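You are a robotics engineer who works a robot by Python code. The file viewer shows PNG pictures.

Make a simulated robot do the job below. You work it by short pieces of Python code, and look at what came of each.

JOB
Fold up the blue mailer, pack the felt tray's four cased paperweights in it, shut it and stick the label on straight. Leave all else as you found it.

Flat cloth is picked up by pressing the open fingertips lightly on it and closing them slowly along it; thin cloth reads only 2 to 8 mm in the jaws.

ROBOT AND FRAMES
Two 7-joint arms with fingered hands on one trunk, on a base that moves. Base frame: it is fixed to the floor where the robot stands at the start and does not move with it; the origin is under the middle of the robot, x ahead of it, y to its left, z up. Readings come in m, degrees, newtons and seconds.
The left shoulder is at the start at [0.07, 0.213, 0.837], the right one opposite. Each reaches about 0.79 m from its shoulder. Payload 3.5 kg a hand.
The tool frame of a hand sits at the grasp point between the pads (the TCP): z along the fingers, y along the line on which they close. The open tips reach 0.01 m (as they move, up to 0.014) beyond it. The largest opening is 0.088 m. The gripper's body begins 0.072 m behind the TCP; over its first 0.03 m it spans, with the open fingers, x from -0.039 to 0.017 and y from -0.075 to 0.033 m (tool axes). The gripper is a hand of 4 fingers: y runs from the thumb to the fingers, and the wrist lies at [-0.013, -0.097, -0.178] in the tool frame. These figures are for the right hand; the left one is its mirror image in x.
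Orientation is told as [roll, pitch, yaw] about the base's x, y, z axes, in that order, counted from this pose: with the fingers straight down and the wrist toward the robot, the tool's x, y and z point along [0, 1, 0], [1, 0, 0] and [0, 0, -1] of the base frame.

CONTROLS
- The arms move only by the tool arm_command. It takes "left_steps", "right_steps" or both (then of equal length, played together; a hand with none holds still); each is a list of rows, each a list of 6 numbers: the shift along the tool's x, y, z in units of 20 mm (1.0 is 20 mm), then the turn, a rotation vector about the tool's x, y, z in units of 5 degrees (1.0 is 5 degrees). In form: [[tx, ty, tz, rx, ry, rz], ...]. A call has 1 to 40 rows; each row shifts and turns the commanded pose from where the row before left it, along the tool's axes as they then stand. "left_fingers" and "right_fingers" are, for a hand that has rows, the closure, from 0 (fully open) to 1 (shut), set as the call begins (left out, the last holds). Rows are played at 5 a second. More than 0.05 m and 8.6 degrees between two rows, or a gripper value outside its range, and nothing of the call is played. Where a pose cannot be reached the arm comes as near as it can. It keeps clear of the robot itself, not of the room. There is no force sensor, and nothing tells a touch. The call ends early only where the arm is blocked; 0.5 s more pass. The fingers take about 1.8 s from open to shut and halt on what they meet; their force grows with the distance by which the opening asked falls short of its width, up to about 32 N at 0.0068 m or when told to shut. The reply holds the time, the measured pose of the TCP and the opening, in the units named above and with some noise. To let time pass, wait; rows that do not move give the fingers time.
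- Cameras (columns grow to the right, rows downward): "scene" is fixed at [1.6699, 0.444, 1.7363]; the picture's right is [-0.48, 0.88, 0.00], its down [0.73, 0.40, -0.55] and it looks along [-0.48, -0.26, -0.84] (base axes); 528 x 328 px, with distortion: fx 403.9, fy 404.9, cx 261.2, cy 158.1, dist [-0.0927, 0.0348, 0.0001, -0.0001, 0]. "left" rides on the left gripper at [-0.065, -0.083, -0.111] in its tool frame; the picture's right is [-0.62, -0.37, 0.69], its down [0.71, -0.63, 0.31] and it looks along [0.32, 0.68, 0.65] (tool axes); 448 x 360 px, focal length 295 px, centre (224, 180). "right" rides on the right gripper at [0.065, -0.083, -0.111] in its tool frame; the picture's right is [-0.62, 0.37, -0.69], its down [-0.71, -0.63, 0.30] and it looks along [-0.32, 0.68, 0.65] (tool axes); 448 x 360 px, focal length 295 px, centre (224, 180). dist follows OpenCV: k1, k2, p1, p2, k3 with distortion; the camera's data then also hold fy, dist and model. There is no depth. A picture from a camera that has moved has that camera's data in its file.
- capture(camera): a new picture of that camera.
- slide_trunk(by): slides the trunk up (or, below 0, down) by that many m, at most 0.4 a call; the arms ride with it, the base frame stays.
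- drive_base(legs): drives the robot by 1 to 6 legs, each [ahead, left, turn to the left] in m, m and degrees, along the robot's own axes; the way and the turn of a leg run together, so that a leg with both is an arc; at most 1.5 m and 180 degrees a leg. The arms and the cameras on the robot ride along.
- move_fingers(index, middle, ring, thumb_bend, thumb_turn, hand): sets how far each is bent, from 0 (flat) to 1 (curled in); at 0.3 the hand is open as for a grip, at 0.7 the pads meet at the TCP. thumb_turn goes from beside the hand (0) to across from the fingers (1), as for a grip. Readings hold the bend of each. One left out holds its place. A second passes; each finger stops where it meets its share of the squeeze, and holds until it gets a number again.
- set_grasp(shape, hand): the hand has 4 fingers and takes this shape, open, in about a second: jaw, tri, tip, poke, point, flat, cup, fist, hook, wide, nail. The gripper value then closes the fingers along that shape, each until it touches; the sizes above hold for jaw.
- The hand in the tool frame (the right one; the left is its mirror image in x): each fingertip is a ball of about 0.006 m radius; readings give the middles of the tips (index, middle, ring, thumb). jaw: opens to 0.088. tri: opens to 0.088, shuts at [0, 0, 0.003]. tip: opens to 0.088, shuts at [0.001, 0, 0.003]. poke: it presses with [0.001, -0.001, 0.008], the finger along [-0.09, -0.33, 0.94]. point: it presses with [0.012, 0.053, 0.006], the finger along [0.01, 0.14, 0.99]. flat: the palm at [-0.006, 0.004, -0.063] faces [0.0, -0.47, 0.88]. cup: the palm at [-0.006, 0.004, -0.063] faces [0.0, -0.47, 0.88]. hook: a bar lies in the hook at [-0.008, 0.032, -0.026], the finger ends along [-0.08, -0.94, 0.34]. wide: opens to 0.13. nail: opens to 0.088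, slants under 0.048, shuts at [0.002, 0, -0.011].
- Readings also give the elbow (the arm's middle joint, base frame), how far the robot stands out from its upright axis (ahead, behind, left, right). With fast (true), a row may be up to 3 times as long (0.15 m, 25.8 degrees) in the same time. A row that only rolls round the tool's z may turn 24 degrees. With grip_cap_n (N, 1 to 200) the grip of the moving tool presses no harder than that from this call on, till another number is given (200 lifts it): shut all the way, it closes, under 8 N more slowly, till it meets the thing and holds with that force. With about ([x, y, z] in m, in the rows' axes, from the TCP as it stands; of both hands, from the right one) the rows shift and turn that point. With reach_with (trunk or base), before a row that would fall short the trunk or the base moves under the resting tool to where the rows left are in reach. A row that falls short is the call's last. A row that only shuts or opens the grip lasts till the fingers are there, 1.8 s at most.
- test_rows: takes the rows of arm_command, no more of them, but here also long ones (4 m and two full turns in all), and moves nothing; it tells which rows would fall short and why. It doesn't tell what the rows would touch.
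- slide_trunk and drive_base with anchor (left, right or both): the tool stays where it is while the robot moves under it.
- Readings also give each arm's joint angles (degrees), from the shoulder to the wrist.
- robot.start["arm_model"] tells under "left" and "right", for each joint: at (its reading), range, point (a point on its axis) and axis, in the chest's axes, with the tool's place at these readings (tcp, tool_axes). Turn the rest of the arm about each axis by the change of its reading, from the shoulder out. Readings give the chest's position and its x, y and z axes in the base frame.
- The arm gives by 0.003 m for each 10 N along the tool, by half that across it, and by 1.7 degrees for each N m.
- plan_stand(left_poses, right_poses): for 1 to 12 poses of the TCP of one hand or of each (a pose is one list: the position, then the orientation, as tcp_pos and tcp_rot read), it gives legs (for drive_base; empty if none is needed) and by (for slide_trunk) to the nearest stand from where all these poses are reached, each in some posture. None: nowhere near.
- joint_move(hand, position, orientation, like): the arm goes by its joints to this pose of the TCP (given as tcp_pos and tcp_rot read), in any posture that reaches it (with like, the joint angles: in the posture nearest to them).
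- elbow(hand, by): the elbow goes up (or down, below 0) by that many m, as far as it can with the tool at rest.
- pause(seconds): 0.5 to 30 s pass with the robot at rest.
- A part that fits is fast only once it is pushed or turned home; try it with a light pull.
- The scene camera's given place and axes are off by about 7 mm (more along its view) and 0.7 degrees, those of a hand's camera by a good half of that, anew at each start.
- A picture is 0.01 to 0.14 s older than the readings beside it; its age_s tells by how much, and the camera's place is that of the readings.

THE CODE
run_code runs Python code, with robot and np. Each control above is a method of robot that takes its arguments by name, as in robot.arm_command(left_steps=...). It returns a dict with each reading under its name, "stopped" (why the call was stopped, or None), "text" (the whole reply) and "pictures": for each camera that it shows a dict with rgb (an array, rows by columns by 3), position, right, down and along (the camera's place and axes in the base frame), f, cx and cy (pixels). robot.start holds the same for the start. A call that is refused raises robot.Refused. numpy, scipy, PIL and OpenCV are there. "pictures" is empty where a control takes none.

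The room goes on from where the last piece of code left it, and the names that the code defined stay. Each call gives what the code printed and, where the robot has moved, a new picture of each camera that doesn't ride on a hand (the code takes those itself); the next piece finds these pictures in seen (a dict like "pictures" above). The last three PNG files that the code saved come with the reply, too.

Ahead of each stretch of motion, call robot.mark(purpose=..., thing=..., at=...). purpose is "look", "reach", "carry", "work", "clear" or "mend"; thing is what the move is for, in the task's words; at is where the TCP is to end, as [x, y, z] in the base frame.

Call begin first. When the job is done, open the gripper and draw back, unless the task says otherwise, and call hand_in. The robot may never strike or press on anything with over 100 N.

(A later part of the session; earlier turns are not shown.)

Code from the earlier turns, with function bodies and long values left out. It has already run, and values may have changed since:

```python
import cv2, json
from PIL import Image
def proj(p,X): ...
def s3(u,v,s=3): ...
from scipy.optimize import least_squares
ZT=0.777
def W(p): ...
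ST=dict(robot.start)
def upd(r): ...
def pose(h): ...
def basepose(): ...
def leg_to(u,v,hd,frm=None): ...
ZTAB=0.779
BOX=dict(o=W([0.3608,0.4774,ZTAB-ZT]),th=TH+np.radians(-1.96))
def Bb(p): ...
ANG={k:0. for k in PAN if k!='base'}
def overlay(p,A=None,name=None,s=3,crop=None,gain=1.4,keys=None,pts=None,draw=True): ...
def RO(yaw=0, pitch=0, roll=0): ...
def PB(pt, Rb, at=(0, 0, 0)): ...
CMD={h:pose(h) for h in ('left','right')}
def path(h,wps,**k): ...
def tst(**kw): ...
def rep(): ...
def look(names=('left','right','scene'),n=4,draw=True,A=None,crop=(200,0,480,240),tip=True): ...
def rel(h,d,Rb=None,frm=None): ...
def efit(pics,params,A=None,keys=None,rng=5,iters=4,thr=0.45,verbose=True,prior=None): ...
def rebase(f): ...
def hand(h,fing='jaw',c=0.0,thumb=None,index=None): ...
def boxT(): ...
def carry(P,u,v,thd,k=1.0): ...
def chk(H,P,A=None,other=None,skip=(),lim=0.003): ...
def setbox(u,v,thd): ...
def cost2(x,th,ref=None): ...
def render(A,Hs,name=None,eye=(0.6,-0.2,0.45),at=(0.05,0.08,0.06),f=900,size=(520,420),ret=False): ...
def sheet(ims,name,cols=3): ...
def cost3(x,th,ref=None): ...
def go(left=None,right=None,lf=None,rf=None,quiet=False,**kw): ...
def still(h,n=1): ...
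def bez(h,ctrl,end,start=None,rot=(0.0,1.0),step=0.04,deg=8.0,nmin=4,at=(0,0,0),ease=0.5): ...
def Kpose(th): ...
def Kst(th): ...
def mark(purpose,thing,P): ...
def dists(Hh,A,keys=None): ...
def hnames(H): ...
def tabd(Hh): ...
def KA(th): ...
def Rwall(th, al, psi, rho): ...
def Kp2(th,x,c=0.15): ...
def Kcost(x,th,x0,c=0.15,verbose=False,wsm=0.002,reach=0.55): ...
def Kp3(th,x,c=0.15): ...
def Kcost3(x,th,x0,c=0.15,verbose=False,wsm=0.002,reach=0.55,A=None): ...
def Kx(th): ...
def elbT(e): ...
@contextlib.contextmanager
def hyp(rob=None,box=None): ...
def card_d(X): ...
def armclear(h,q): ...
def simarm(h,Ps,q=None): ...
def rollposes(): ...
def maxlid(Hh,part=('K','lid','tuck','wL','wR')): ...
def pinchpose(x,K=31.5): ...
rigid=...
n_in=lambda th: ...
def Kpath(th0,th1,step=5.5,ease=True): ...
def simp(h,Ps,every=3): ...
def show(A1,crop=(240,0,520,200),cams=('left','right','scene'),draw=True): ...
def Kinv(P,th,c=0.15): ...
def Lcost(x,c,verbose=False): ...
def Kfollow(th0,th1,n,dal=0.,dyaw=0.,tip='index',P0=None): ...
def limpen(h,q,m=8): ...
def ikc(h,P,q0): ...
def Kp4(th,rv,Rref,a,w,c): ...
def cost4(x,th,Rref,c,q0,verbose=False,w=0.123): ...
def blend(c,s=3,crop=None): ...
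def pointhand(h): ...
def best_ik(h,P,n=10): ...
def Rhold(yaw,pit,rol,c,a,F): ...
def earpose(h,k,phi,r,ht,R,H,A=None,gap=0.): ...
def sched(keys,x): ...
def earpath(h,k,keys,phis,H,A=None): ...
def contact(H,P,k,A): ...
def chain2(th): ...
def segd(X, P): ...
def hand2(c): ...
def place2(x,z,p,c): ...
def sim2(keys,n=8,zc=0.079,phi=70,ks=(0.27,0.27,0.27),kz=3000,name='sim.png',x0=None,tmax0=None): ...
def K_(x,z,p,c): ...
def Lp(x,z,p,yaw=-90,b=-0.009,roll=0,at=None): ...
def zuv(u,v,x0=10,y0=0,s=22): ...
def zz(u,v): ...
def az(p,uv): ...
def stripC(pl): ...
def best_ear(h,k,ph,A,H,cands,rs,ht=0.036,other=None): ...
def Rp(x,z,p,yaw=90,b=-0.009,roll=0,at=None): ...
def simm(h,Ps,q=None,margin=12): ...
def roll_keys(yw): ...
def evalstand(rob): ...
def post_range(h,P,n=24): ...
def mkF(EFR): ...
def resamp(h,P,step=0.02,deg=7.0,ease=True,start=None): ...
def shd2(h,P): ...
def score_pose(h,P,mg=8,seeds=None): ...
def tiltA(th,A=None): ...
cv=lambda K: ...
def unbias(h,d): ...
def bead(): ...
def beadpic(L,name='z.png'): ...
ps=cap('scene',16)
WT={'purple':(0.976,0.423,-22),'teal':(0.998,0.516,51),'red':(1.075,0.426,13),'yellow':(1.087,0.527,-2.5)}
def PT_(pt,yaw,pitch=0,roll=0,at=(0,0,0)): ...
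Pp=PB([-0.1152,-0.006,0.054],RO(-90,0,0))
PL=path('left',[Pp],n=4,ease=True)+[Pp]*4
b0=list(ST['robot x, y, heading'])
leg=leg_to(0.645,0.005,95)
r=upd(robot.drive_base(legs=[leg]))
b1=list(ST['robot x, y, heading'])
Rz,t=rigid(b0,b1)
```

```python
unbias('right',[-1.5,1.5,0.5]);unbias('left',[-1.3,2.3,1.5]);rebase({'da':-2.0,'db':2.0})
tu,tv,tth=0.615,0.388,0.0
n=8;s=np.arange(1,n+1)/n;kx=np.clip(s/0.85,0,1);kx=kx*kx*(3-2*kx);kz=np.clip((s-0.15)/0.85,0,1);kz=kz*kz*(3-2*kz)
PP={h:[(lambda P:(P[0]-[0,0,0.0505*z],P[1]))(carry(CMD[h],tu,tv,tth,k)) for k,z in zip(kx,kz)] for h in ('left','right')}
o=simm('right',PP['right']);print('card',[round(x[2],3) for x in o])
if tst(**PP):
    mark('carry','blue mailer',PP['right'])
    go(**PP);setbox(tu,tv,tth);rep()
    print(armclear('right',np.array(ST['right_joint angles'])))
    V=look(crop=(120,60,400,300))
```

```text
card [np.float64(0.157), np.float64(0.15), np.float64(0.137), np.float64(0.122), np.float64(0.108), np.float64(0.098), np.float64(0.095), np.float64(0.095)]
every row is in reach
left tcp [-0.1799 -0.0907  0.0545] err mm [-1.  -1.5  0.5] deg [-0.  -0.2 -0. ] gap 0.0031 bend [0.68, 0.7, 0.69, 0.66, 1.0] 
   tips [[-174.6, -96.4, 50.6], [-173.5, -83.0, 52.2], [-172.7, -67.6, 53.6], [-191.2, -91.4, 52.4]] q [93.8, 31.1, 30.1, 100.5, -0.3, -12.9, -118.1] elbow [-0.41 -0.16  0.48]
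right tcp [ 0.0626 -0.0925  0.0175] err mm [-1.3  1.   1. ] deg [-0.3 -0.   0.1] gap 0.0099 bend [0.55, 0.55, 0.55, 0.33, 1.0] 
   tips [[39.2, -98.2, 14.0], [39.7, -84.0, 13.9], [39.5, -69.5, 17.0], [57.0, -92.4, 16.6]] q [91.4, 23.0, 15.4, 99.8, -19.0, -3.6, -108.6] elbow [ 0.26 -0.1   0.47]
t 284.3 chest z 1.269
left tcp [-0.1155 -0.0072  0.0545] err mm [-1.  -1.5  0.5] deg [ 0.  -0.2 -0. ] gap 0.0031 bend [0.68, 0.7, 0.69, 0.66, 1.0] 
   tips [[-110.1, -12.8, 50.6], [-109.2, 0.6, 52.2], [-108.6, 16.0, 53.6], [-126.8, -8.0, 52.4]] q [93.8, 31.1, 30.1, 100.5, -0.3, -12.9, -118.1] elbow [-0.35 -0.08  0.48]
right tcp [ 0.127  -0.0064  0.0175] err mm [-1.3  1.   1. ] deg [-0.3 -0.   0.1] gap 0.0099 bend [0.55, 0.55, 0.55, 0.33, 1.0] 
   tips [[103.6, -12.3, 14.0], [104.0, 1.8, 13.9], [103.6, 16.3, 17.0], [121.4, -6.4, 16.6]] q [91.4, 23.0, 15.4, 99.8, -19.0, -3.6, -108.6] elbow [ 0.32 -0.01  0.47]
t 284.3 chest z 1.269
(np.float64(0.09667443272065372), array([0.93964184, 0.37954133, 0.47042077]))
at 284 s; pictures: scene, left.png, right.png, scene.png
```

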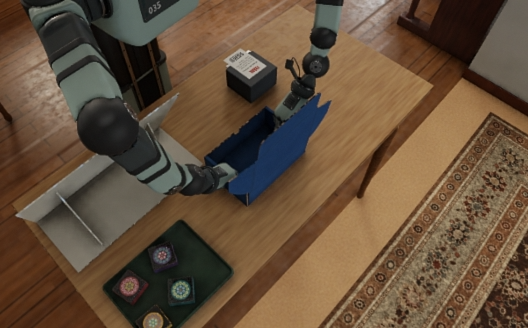

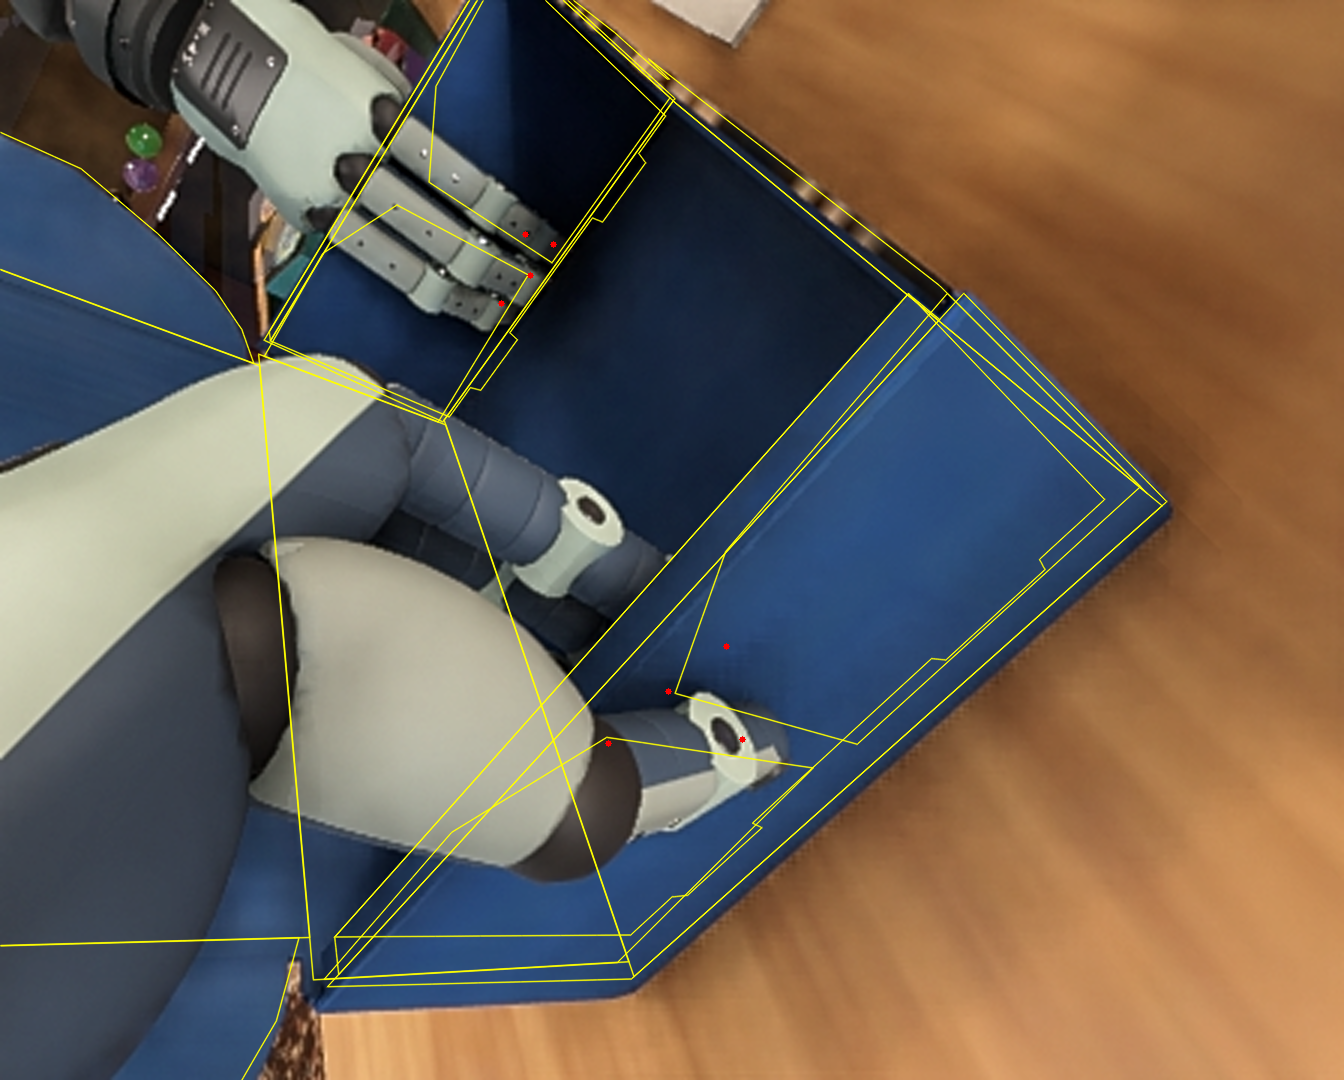

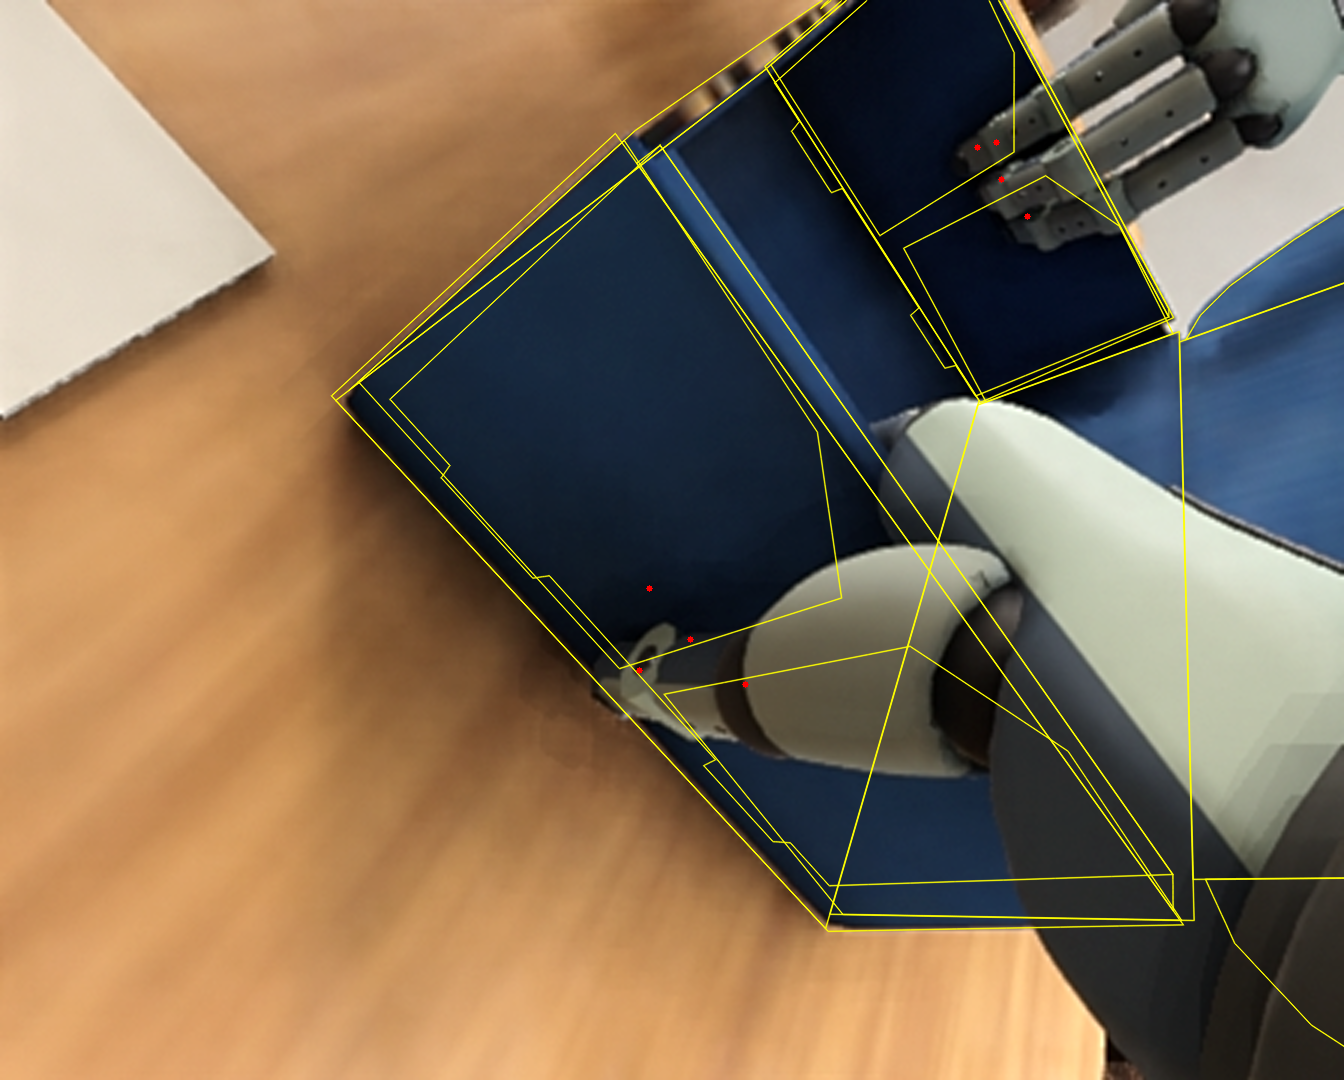

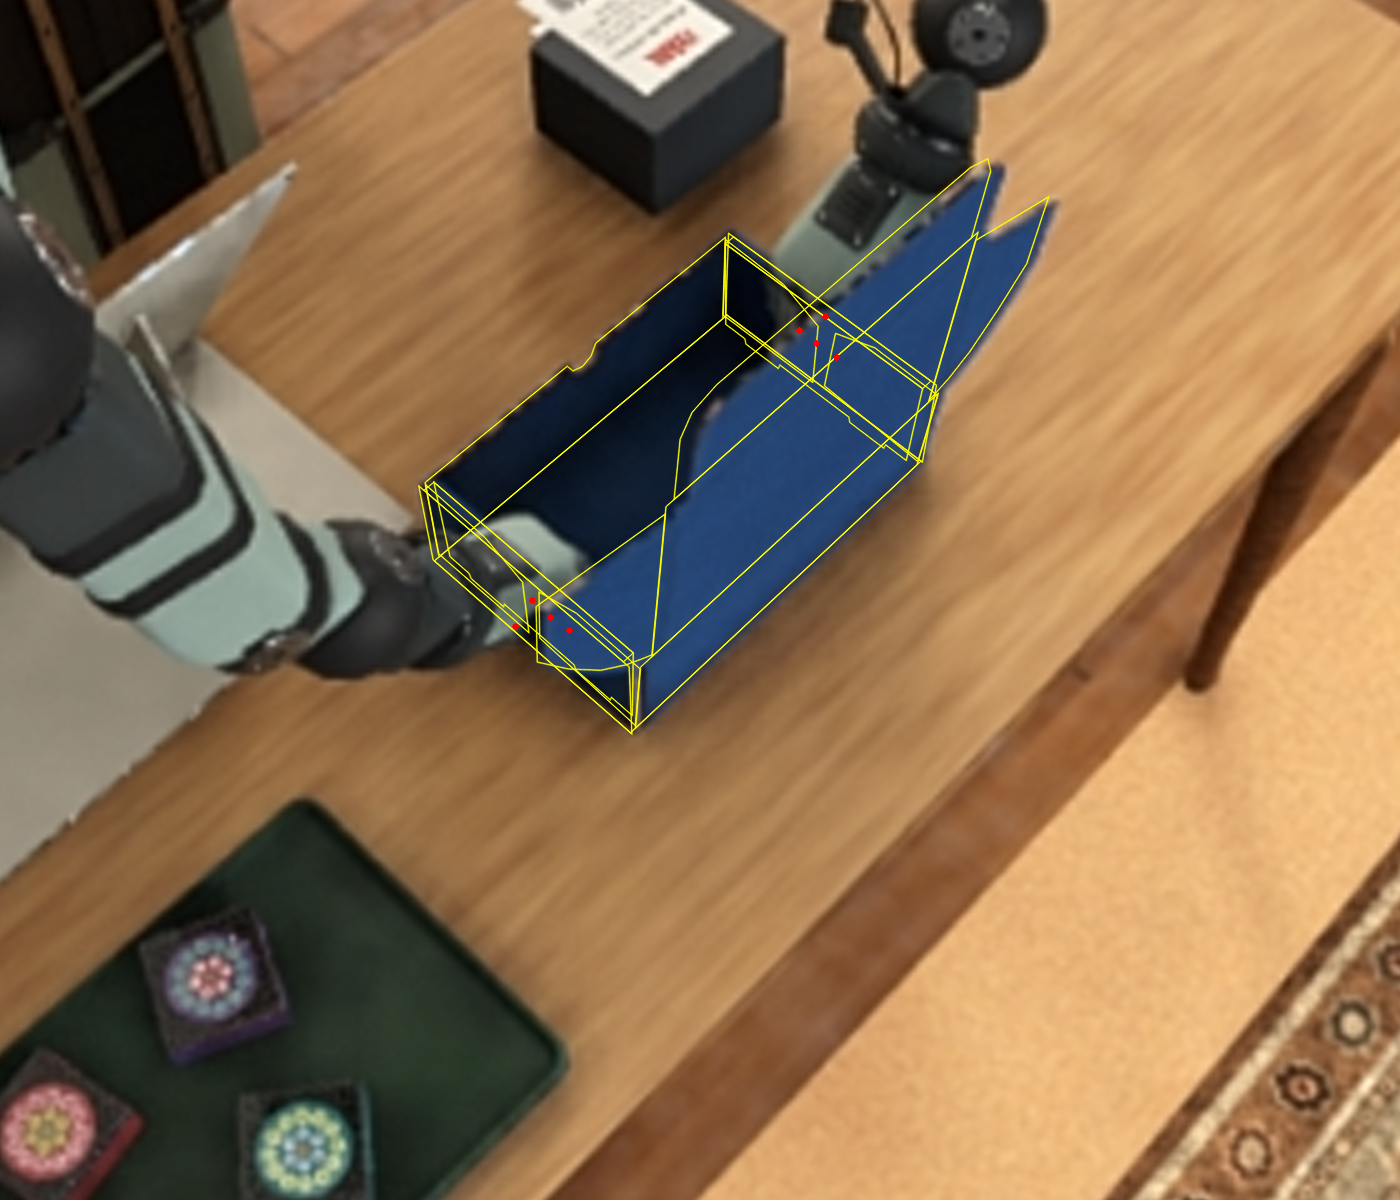

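```python
HR25=hand('right','jaw',0.25);HR15=hand('right','jaw',0.15)
G0=PT_([0.976,0.423,0.088],68)
pr=Bb(CMD['right'][0])
PR=still('right',2)+bez('right',[(pr[0]-0.006,pr[1],0.13),(pr[0]+0.0,pr[1],0.15),(0.25,0.01,0.135)],G0,step=0.04,rot=(0.35,1.0))
LP=PB([-0.205,-0.015,0.135],RO(-90,0,0));pl_=Bb(CMD['left'][0])
PL=still('left',2)+bez('left',[(pl_[0],pl_[1],0.125),(pl_[0]-0.01,pl_[1],0.135)],LP,step=0.03)
print(len(PR),len(PL),chk(HR15,resamp('right',PR,step=0.005)[3:],lim=0.008),chk(hand('left','jaw',0.5),resamp('left',PL,step=0.005),lim=0.008))
o=simm('right',PR);print('card',[round(x[2],3) for x in o],o[-1][1].round(0))
if tst(left=PL,right=PR):
    mark('clear','blue mailer',PR[3])
    go(left=PL[:4],right=PR[:4],lf=0.5,rf=0.15,grip_cap_n=200,quiet=True)
    mark('reach','purple paperweight',PT_([0.976,0.423,0.025],68))
    go(left=PL[4:],right=PR[4:])
    print(armclear('right',np.array(ST['right_joint angles'])))
    V=look(n=8,crop=(90,60,370,328))
```

```text
13 9 {'index-sR': (6.1, 0), 'middle-sR': (5.9, 0), 'index-iR': (5.8, 0), 'middle-iR': (5.5, 0), 'ring-iR': (7.7, 0)} {}
card [np.float64(0.095), np.float64(0.095), np.float64(0.097), np.float64(0.098), np.float64(0.101), np.float64(0.106), np.float64(0.106), np.float64(0.102), np.float64(0.098), np.float64(0.096), np.float64(0.094), np.float64(0.092), np.float64(0.091)] [ 114.   54.   -6.   96.  -21.  -23. -109.]
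every row is in reach
left tcp [-0.2057 -0.0133  0.1349] err mm [-0.7  1.7 -0.1] deg [ 0.  -0.1  0.1] gap 0.0427 bend [0.5, 0.5, 0.5, 0.51, 1.0] 
   tips [[-177.8, -18.2, 131.3], [-177.8, -4.1, 131.5], [-177.8, 9.9, 134.0], [-234.4, -14.2, 131.4]] q [114.0, 46.2, 21.0, 109.3, 7.2, -24.4, -124.6] elbow [-0.4  -0.14  0.55]
right tcp [0.3589 0.0361 0.0877] err mm [-2.1  1.1 -0.3] deg [-0.4 -0.1  0.3] gap 0.078 bend [0.36, 0.36, 0.36, 0.35, 0.98] 
   tips [[320.3, 46.0, 81.9], [322.2, 60.0, 84.6], [326.0, 73.4, 87.1], [400.4, 19.6, 84.1]] q [114.3, 53.8, -5.7, 96.4, -21.1, -23.1, -108.4] elbow [ 0.46 -0.11  0.53]
t 290.2 chest z 1.2689
(np.float64(0.09175709419416904), array([1.08006977, 0.28397406, 0.5359824 ]))
at 290 s; pictures: scene, left.png, right.png, scene.png
```

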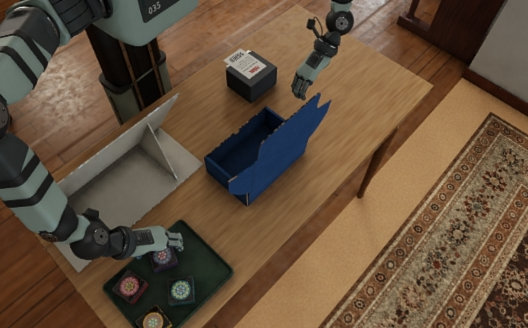

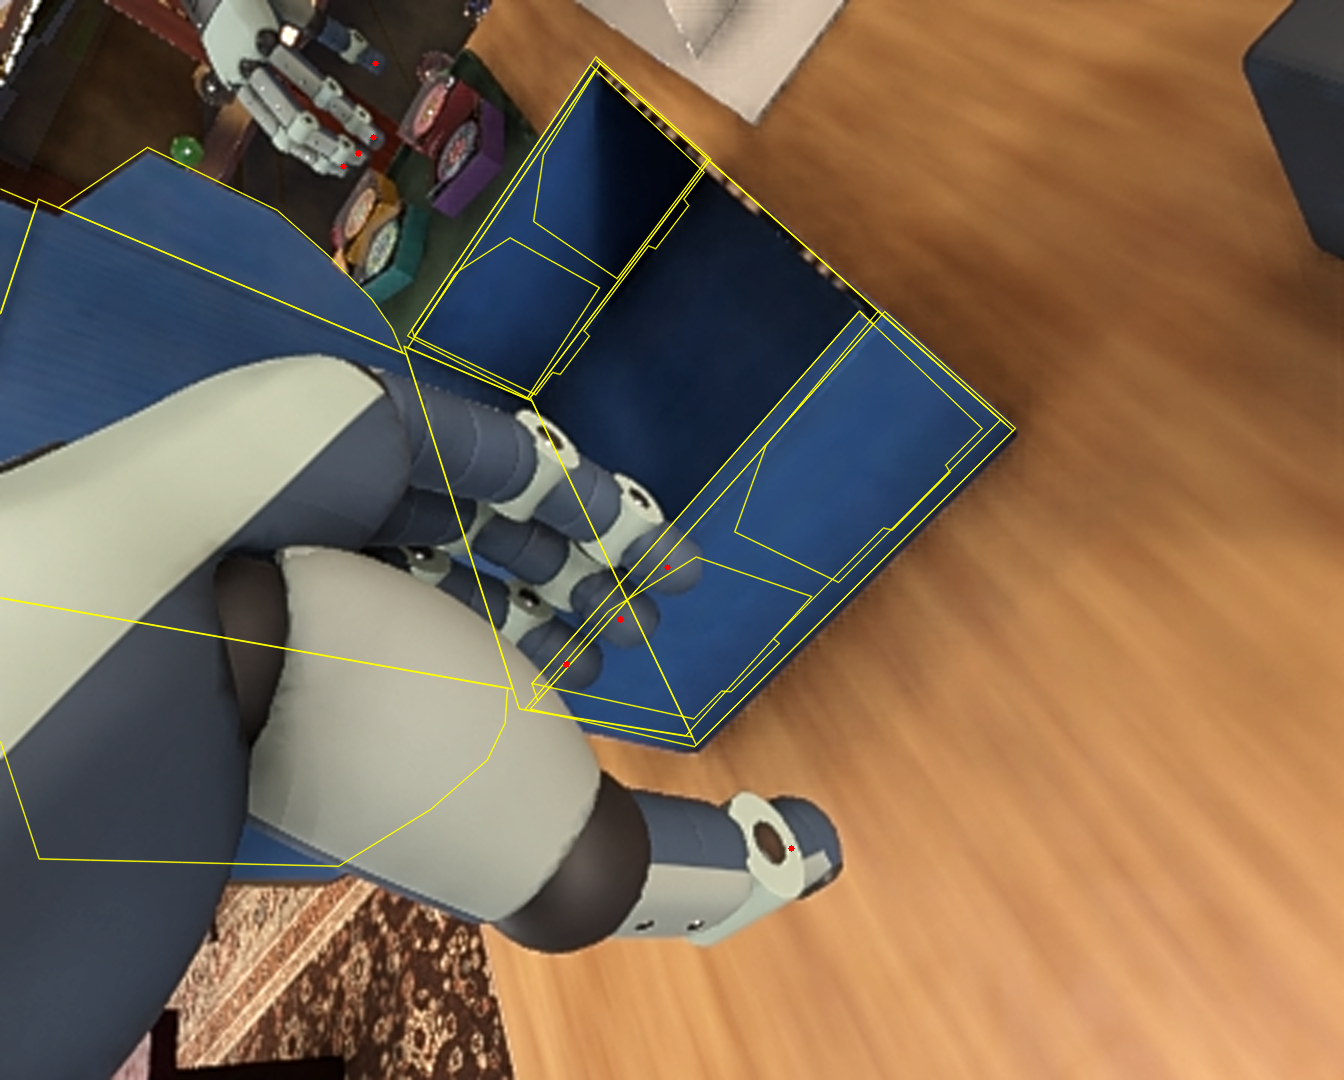

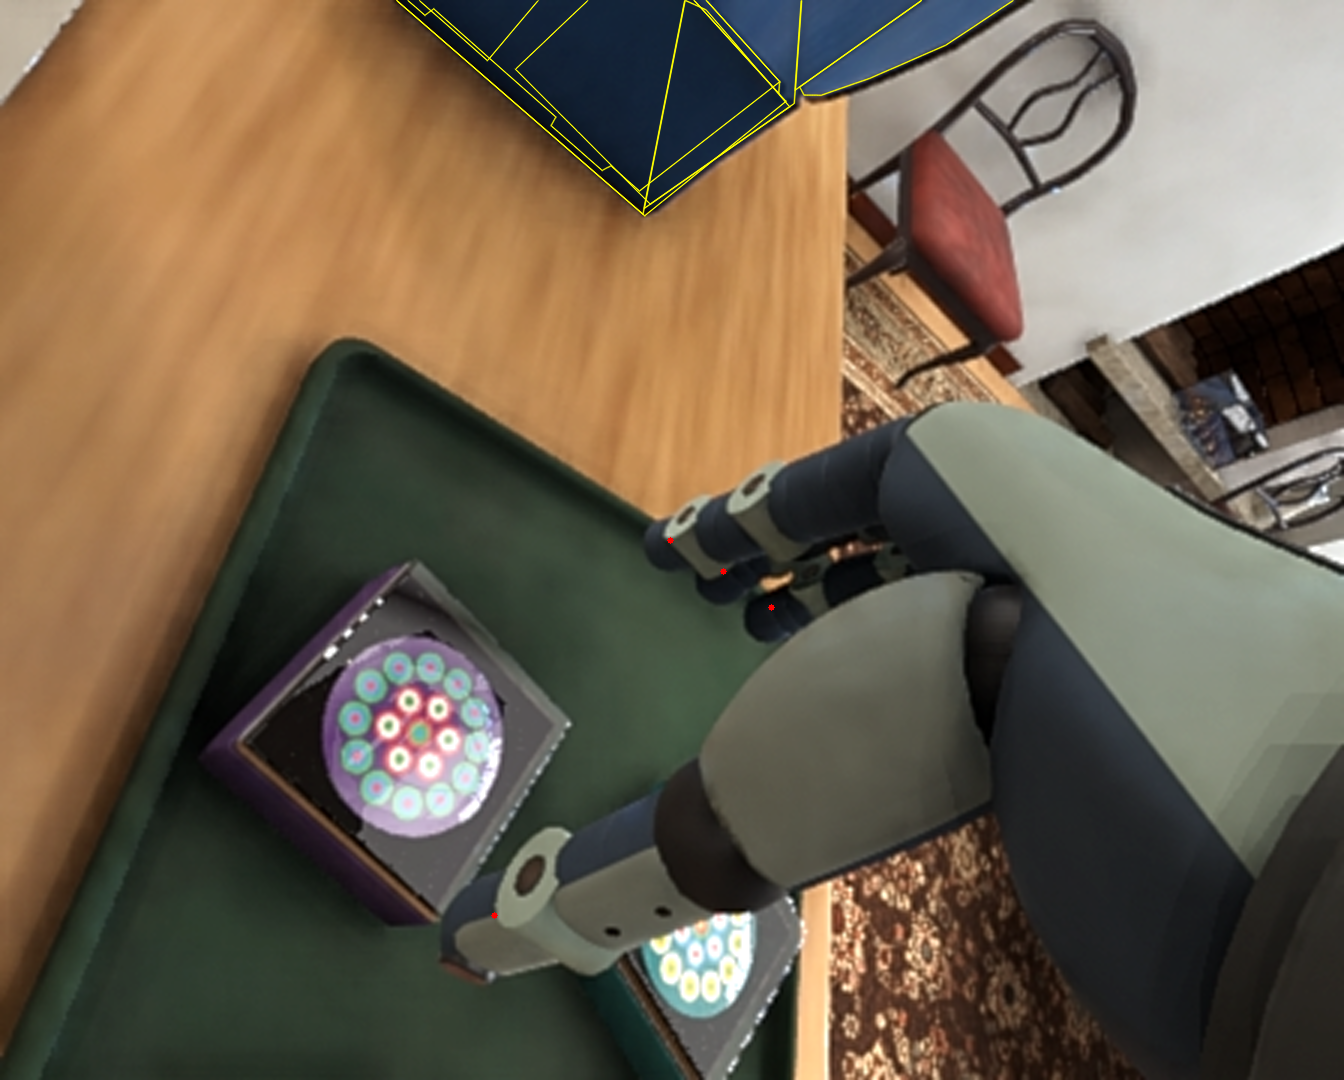

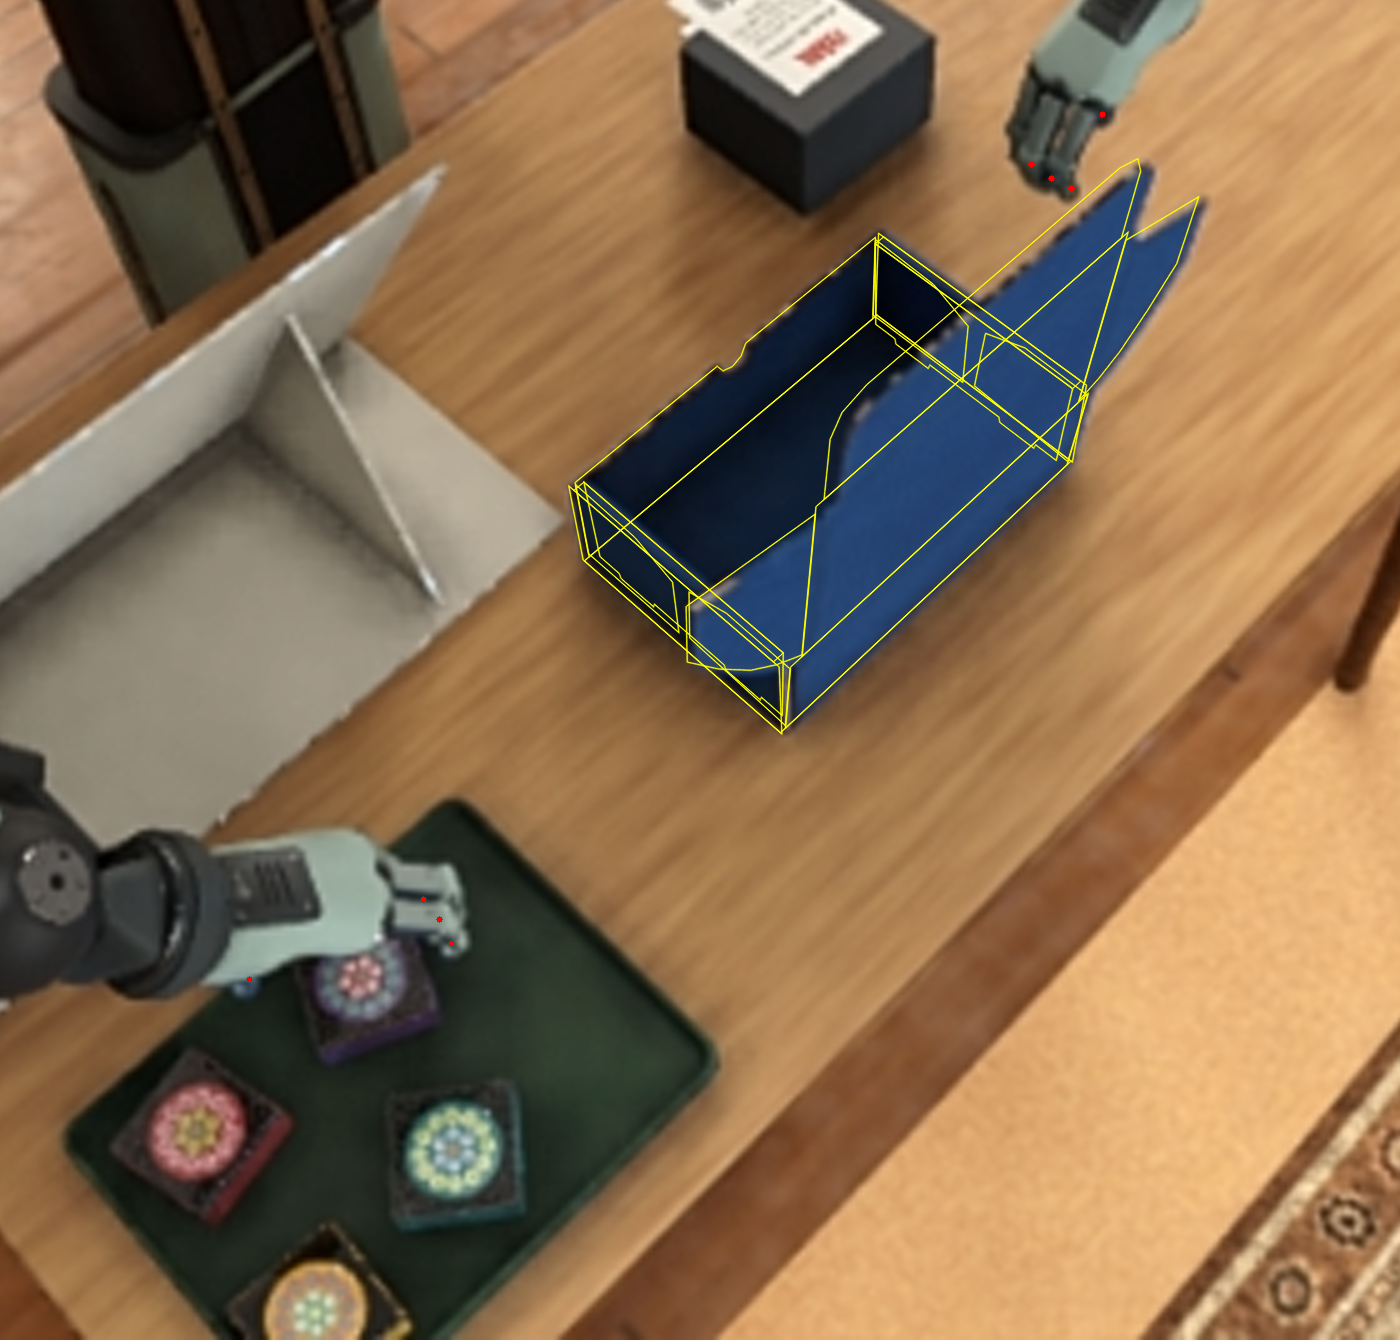

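```python
def wcorner(x,i,top=True):
    u,v,y,s,zt,zb=x;ang=np.radians(y+45+90*i);return W([u+s/2**.5*np.cos(ang),v+s/2**.5*np.sin(ang),(zt if top else zb)+ZTAB-ZT])
def wdraw(p,xs,name,s=3,crop=None):
    im=overlay(p,s=s,draw=False)
    for x in xs:
        for i in range(4):
            for a,b in ((wcorner(x,i),wcorner(x,i+1)),(wcorner(x,i),wcorner(x,i,False)),(wcorner(x,i,False),wcorner(x,i+1,False))):
                uv=((proj(p,np.array([a,b]))+.5)*s-.5)
                if np.abs(uv).max()<5000: cv2.line(im,tuple((uv[0]*8).astype(int)),tuple((uv[1]*8).astype(int)),(255,255,0),1,cv2.LINE_AA,3)
    if crop: im=im[crop[1]*s:crop[3]*s,crop[0]*s:crop[2]*s]
    Image.fromarray(np.ascontiguousarray(im)).save(name)
def wfit(obs,x0,free=(0,1,2,3,4,5),extra=None):
    x0=np.array(x0,float);free=list(free)
    ob=[]
    for p,uv,top in obs:
        i=int(np.argmin([np.linalg.norm(proj(p,wcorner(x0,i,top))[0]-uv) for i in range(4)]));ob.append((p,np.array(uv),top,i))
    def res(z):
        x=x0.copy();x[free]=z;r=[proj(p,wcorner(x,i,top))[0]-uv for p,uv,top,i in ob]
        if extra: r.append(extra(x))
        return np.concatenate(r)
    s=least_squares(res,x0[free],x_scale=np.array([1e-3,1e-3,1,1e-3,1e-3,1e-3])[free]);x=x0.copy();x[free]=s.x;print(x.round(4),s.fun.round(1));return x
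pr=V['right']
obs=[(pr,s3(414,560),1),(pr,s3(571,722),1),(pr,s3(232,744),1),(pr,s3(438,921),1),(pr,s3(201,761),0),(pr,s3(388,925),0)]
cen=lambda n:proj(ps,W([*n,0.04]))[0]
obs2=obs+[(ps,cen(q),1) for q in ((0.939,0.406),(0.990,0.386),(0.960,0.459),(1.012,0.438))]
xp=wfit(obs2,[0.976,0.423,-22,0.056,0.04,0.004])
xp2=wfit(obs,[0.976,0.423,-22,0.056,0.04,0.004],free=(0,1,2,4,5))
WX={'purple':xp}
for n in ('teal','red','yellow'): WX[n]=np.array([*WT[n],*xp[3:]])
wdraw(pr,WX.values(),'right.png');wdraw(V['left'],WX.values(),'left.png',s=8,crop=(90,0,190,110));wdraw(ps,WX.values(),'scene.png',s=8,crop=(100,225,215,328))
```

```text
[ 9.73900e-01  4.17300e-01 -2.38599e+01  5.67000e-02  2.64000e-02
  4.90000e-03] [-0.5 -0.1 -1.3  0.1  1.3 -0.2  0.5  0.8 -1.1 -0.5  0.7  0.2  0.8  0.2
  0.1 -0.4 -0.2  0.2 -0.4 -0.5]
[ 9.74500e-01  4.16300e-01 -2.39522e+01  5.60000e-02  2.85000e-02
  7.30000e-03] [-0.4 -0.1 -1.3  0.1  1.4 -0.3  0.4  0.9 -1.1 -0.7  0.6  0.2]
at 290 s; pictures: right.png, left.png, scene.png
```

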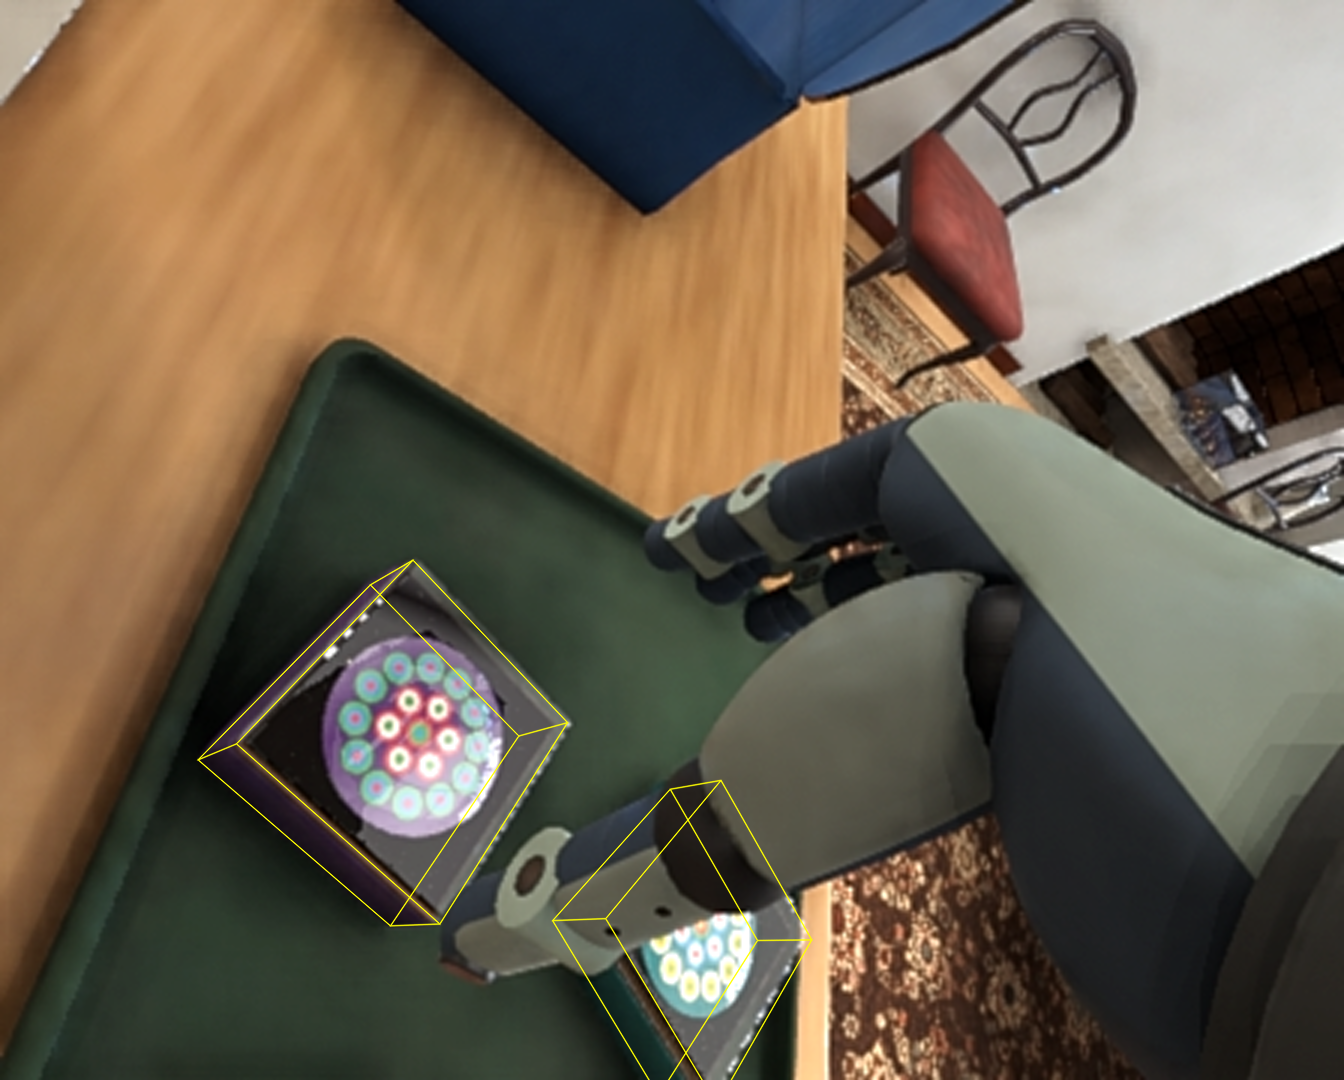

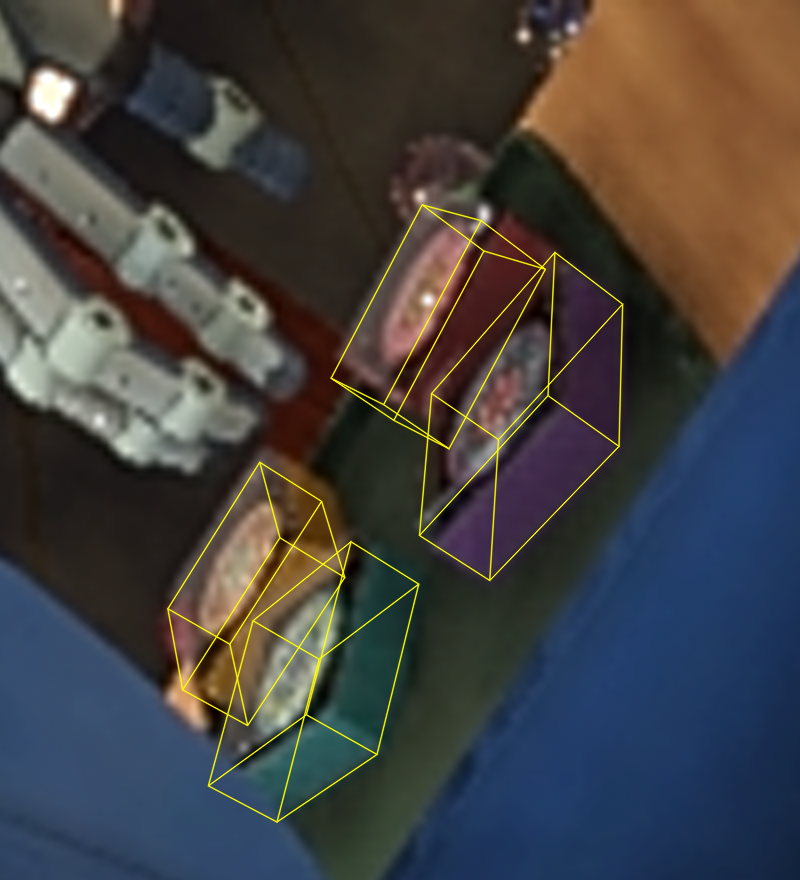

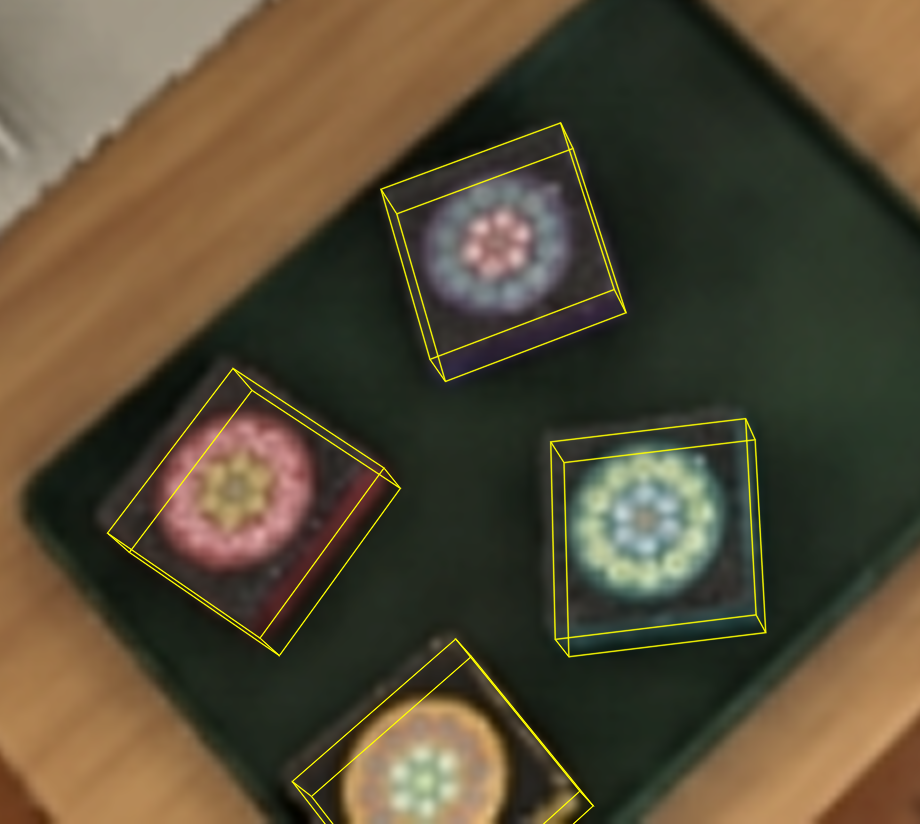

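```python
cs={'teal':((0.960,0.511),(1.003,0.477),(1.037,0.521),(0.994,0.554)),'red':((1.053,0.392),(1.109,0.404),(1.096,0.459),(1.041,0.447)),'yellow':((1.057,0.500),(1.115,0.497),(1.060,0.556))}
for n,c in cs.items(): WX[n]=wfit([(ps,cen(q),1) for q in c],WX[n],free=(0,1,2))
f=efit([V['left'],V['right'],V['scene']],['da','db','dth','K','lid','wR','wL','tuck'],keys=['base','F','K','oL','oR','lid','wL','wR','tuck'],rng=4,iters=6)
HR27=hand('right','jaw',0.27);HR35=hand('right','jaw',0.355)
A1={k:f[k] for k in ('K','lid','wR','wL','tuck')}
for a,b in ((-0.045,0.036),(-0.045,-0.028),(0.042,0.036),(0.042,-0.028),(-0.04,0.034),(0.046,0.034)):
    P=PB([a,b,0.0165],RO(90,0,0),at=(-0.003,0,0));print(a,b,chk(HR27,[rel('right',[0,0,z],frm=P) for z in np.arange(0,0.11,0.01)],A1,skip=('base','table'),lim=0.014))
show(f,crop=(90,60,370,328),cams=('left','scene'))
```

```text
[9.97700e-01 5.12100e-01 5.20111e+01 5.67000e-02 2.64000e-02 4.90000e-03] [ 0.2 -0.3 -0.3 -0.1 -0.4  0.1  0.4  0.2]
[1.07500e+00 4.20700e-01 1.25447e+01 5.67000e-02 2.64000e-02 4.90000e-03] [-0.1  0.2  0.4 -0.2 -0.  -0.  -0.2  0. ]
[ 1.0874  0.5231 -2.4017  0.0567  0.0264  0.0049] [-0.4  0.2  0.5 -0.2 -0.2  0. ]
{'da': (-1.6, 0.1), 'db': (2.2, 0.2), 'dth': (0.2, 0.1), 'K': (86.5, 0.4), 'lid': (-1.9, 0.6), 'wR': (12.6, 1.3), 'wL': (0.6, 0.9), 'tuck': (-0.3, 1.5)} n [69, 59, 336] med 0.27
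-0.045 0.036 {'ring-K': (11.6, 0), 'palm-K': (10.8, 0), 'palm-lid': (8.3, 0), 'wrist-lid': (8.0, 0), 'ring-lid': (13.4, 2), 'wrist-tuck': (11.4, 3)}
-0.045 -0.028 {}
0.042 0.036 {'ring-K': (11.6, 0), 'palm-K': (10.8, 0), 'palm-lid': (8.3, 0), 'wrist-lid': (8.0, 0), 'wrist-wR': (0.2, 0), 'ring-lid': (13.4, 2)}
0.042 -0.028 {}
-0.04 0.034 {'ring-K': (13.6, 0), 'palm-K': (12.7, 0), 'palm-lid': (10.3, 0), 'wrist-lid': (10.0, 0), 'wrist-tuck': (13.4, 3)}
0.046 0.034 {'ring-K': (13.6, 0), 'palm-K': (12.7, 0), 'palm-lid': (10.3, 0), 'wrist-lid': (10.0, 0), 'wrist-wR': (1.3, 0)}
at 290 s; pictures: left.png, scene.png
```

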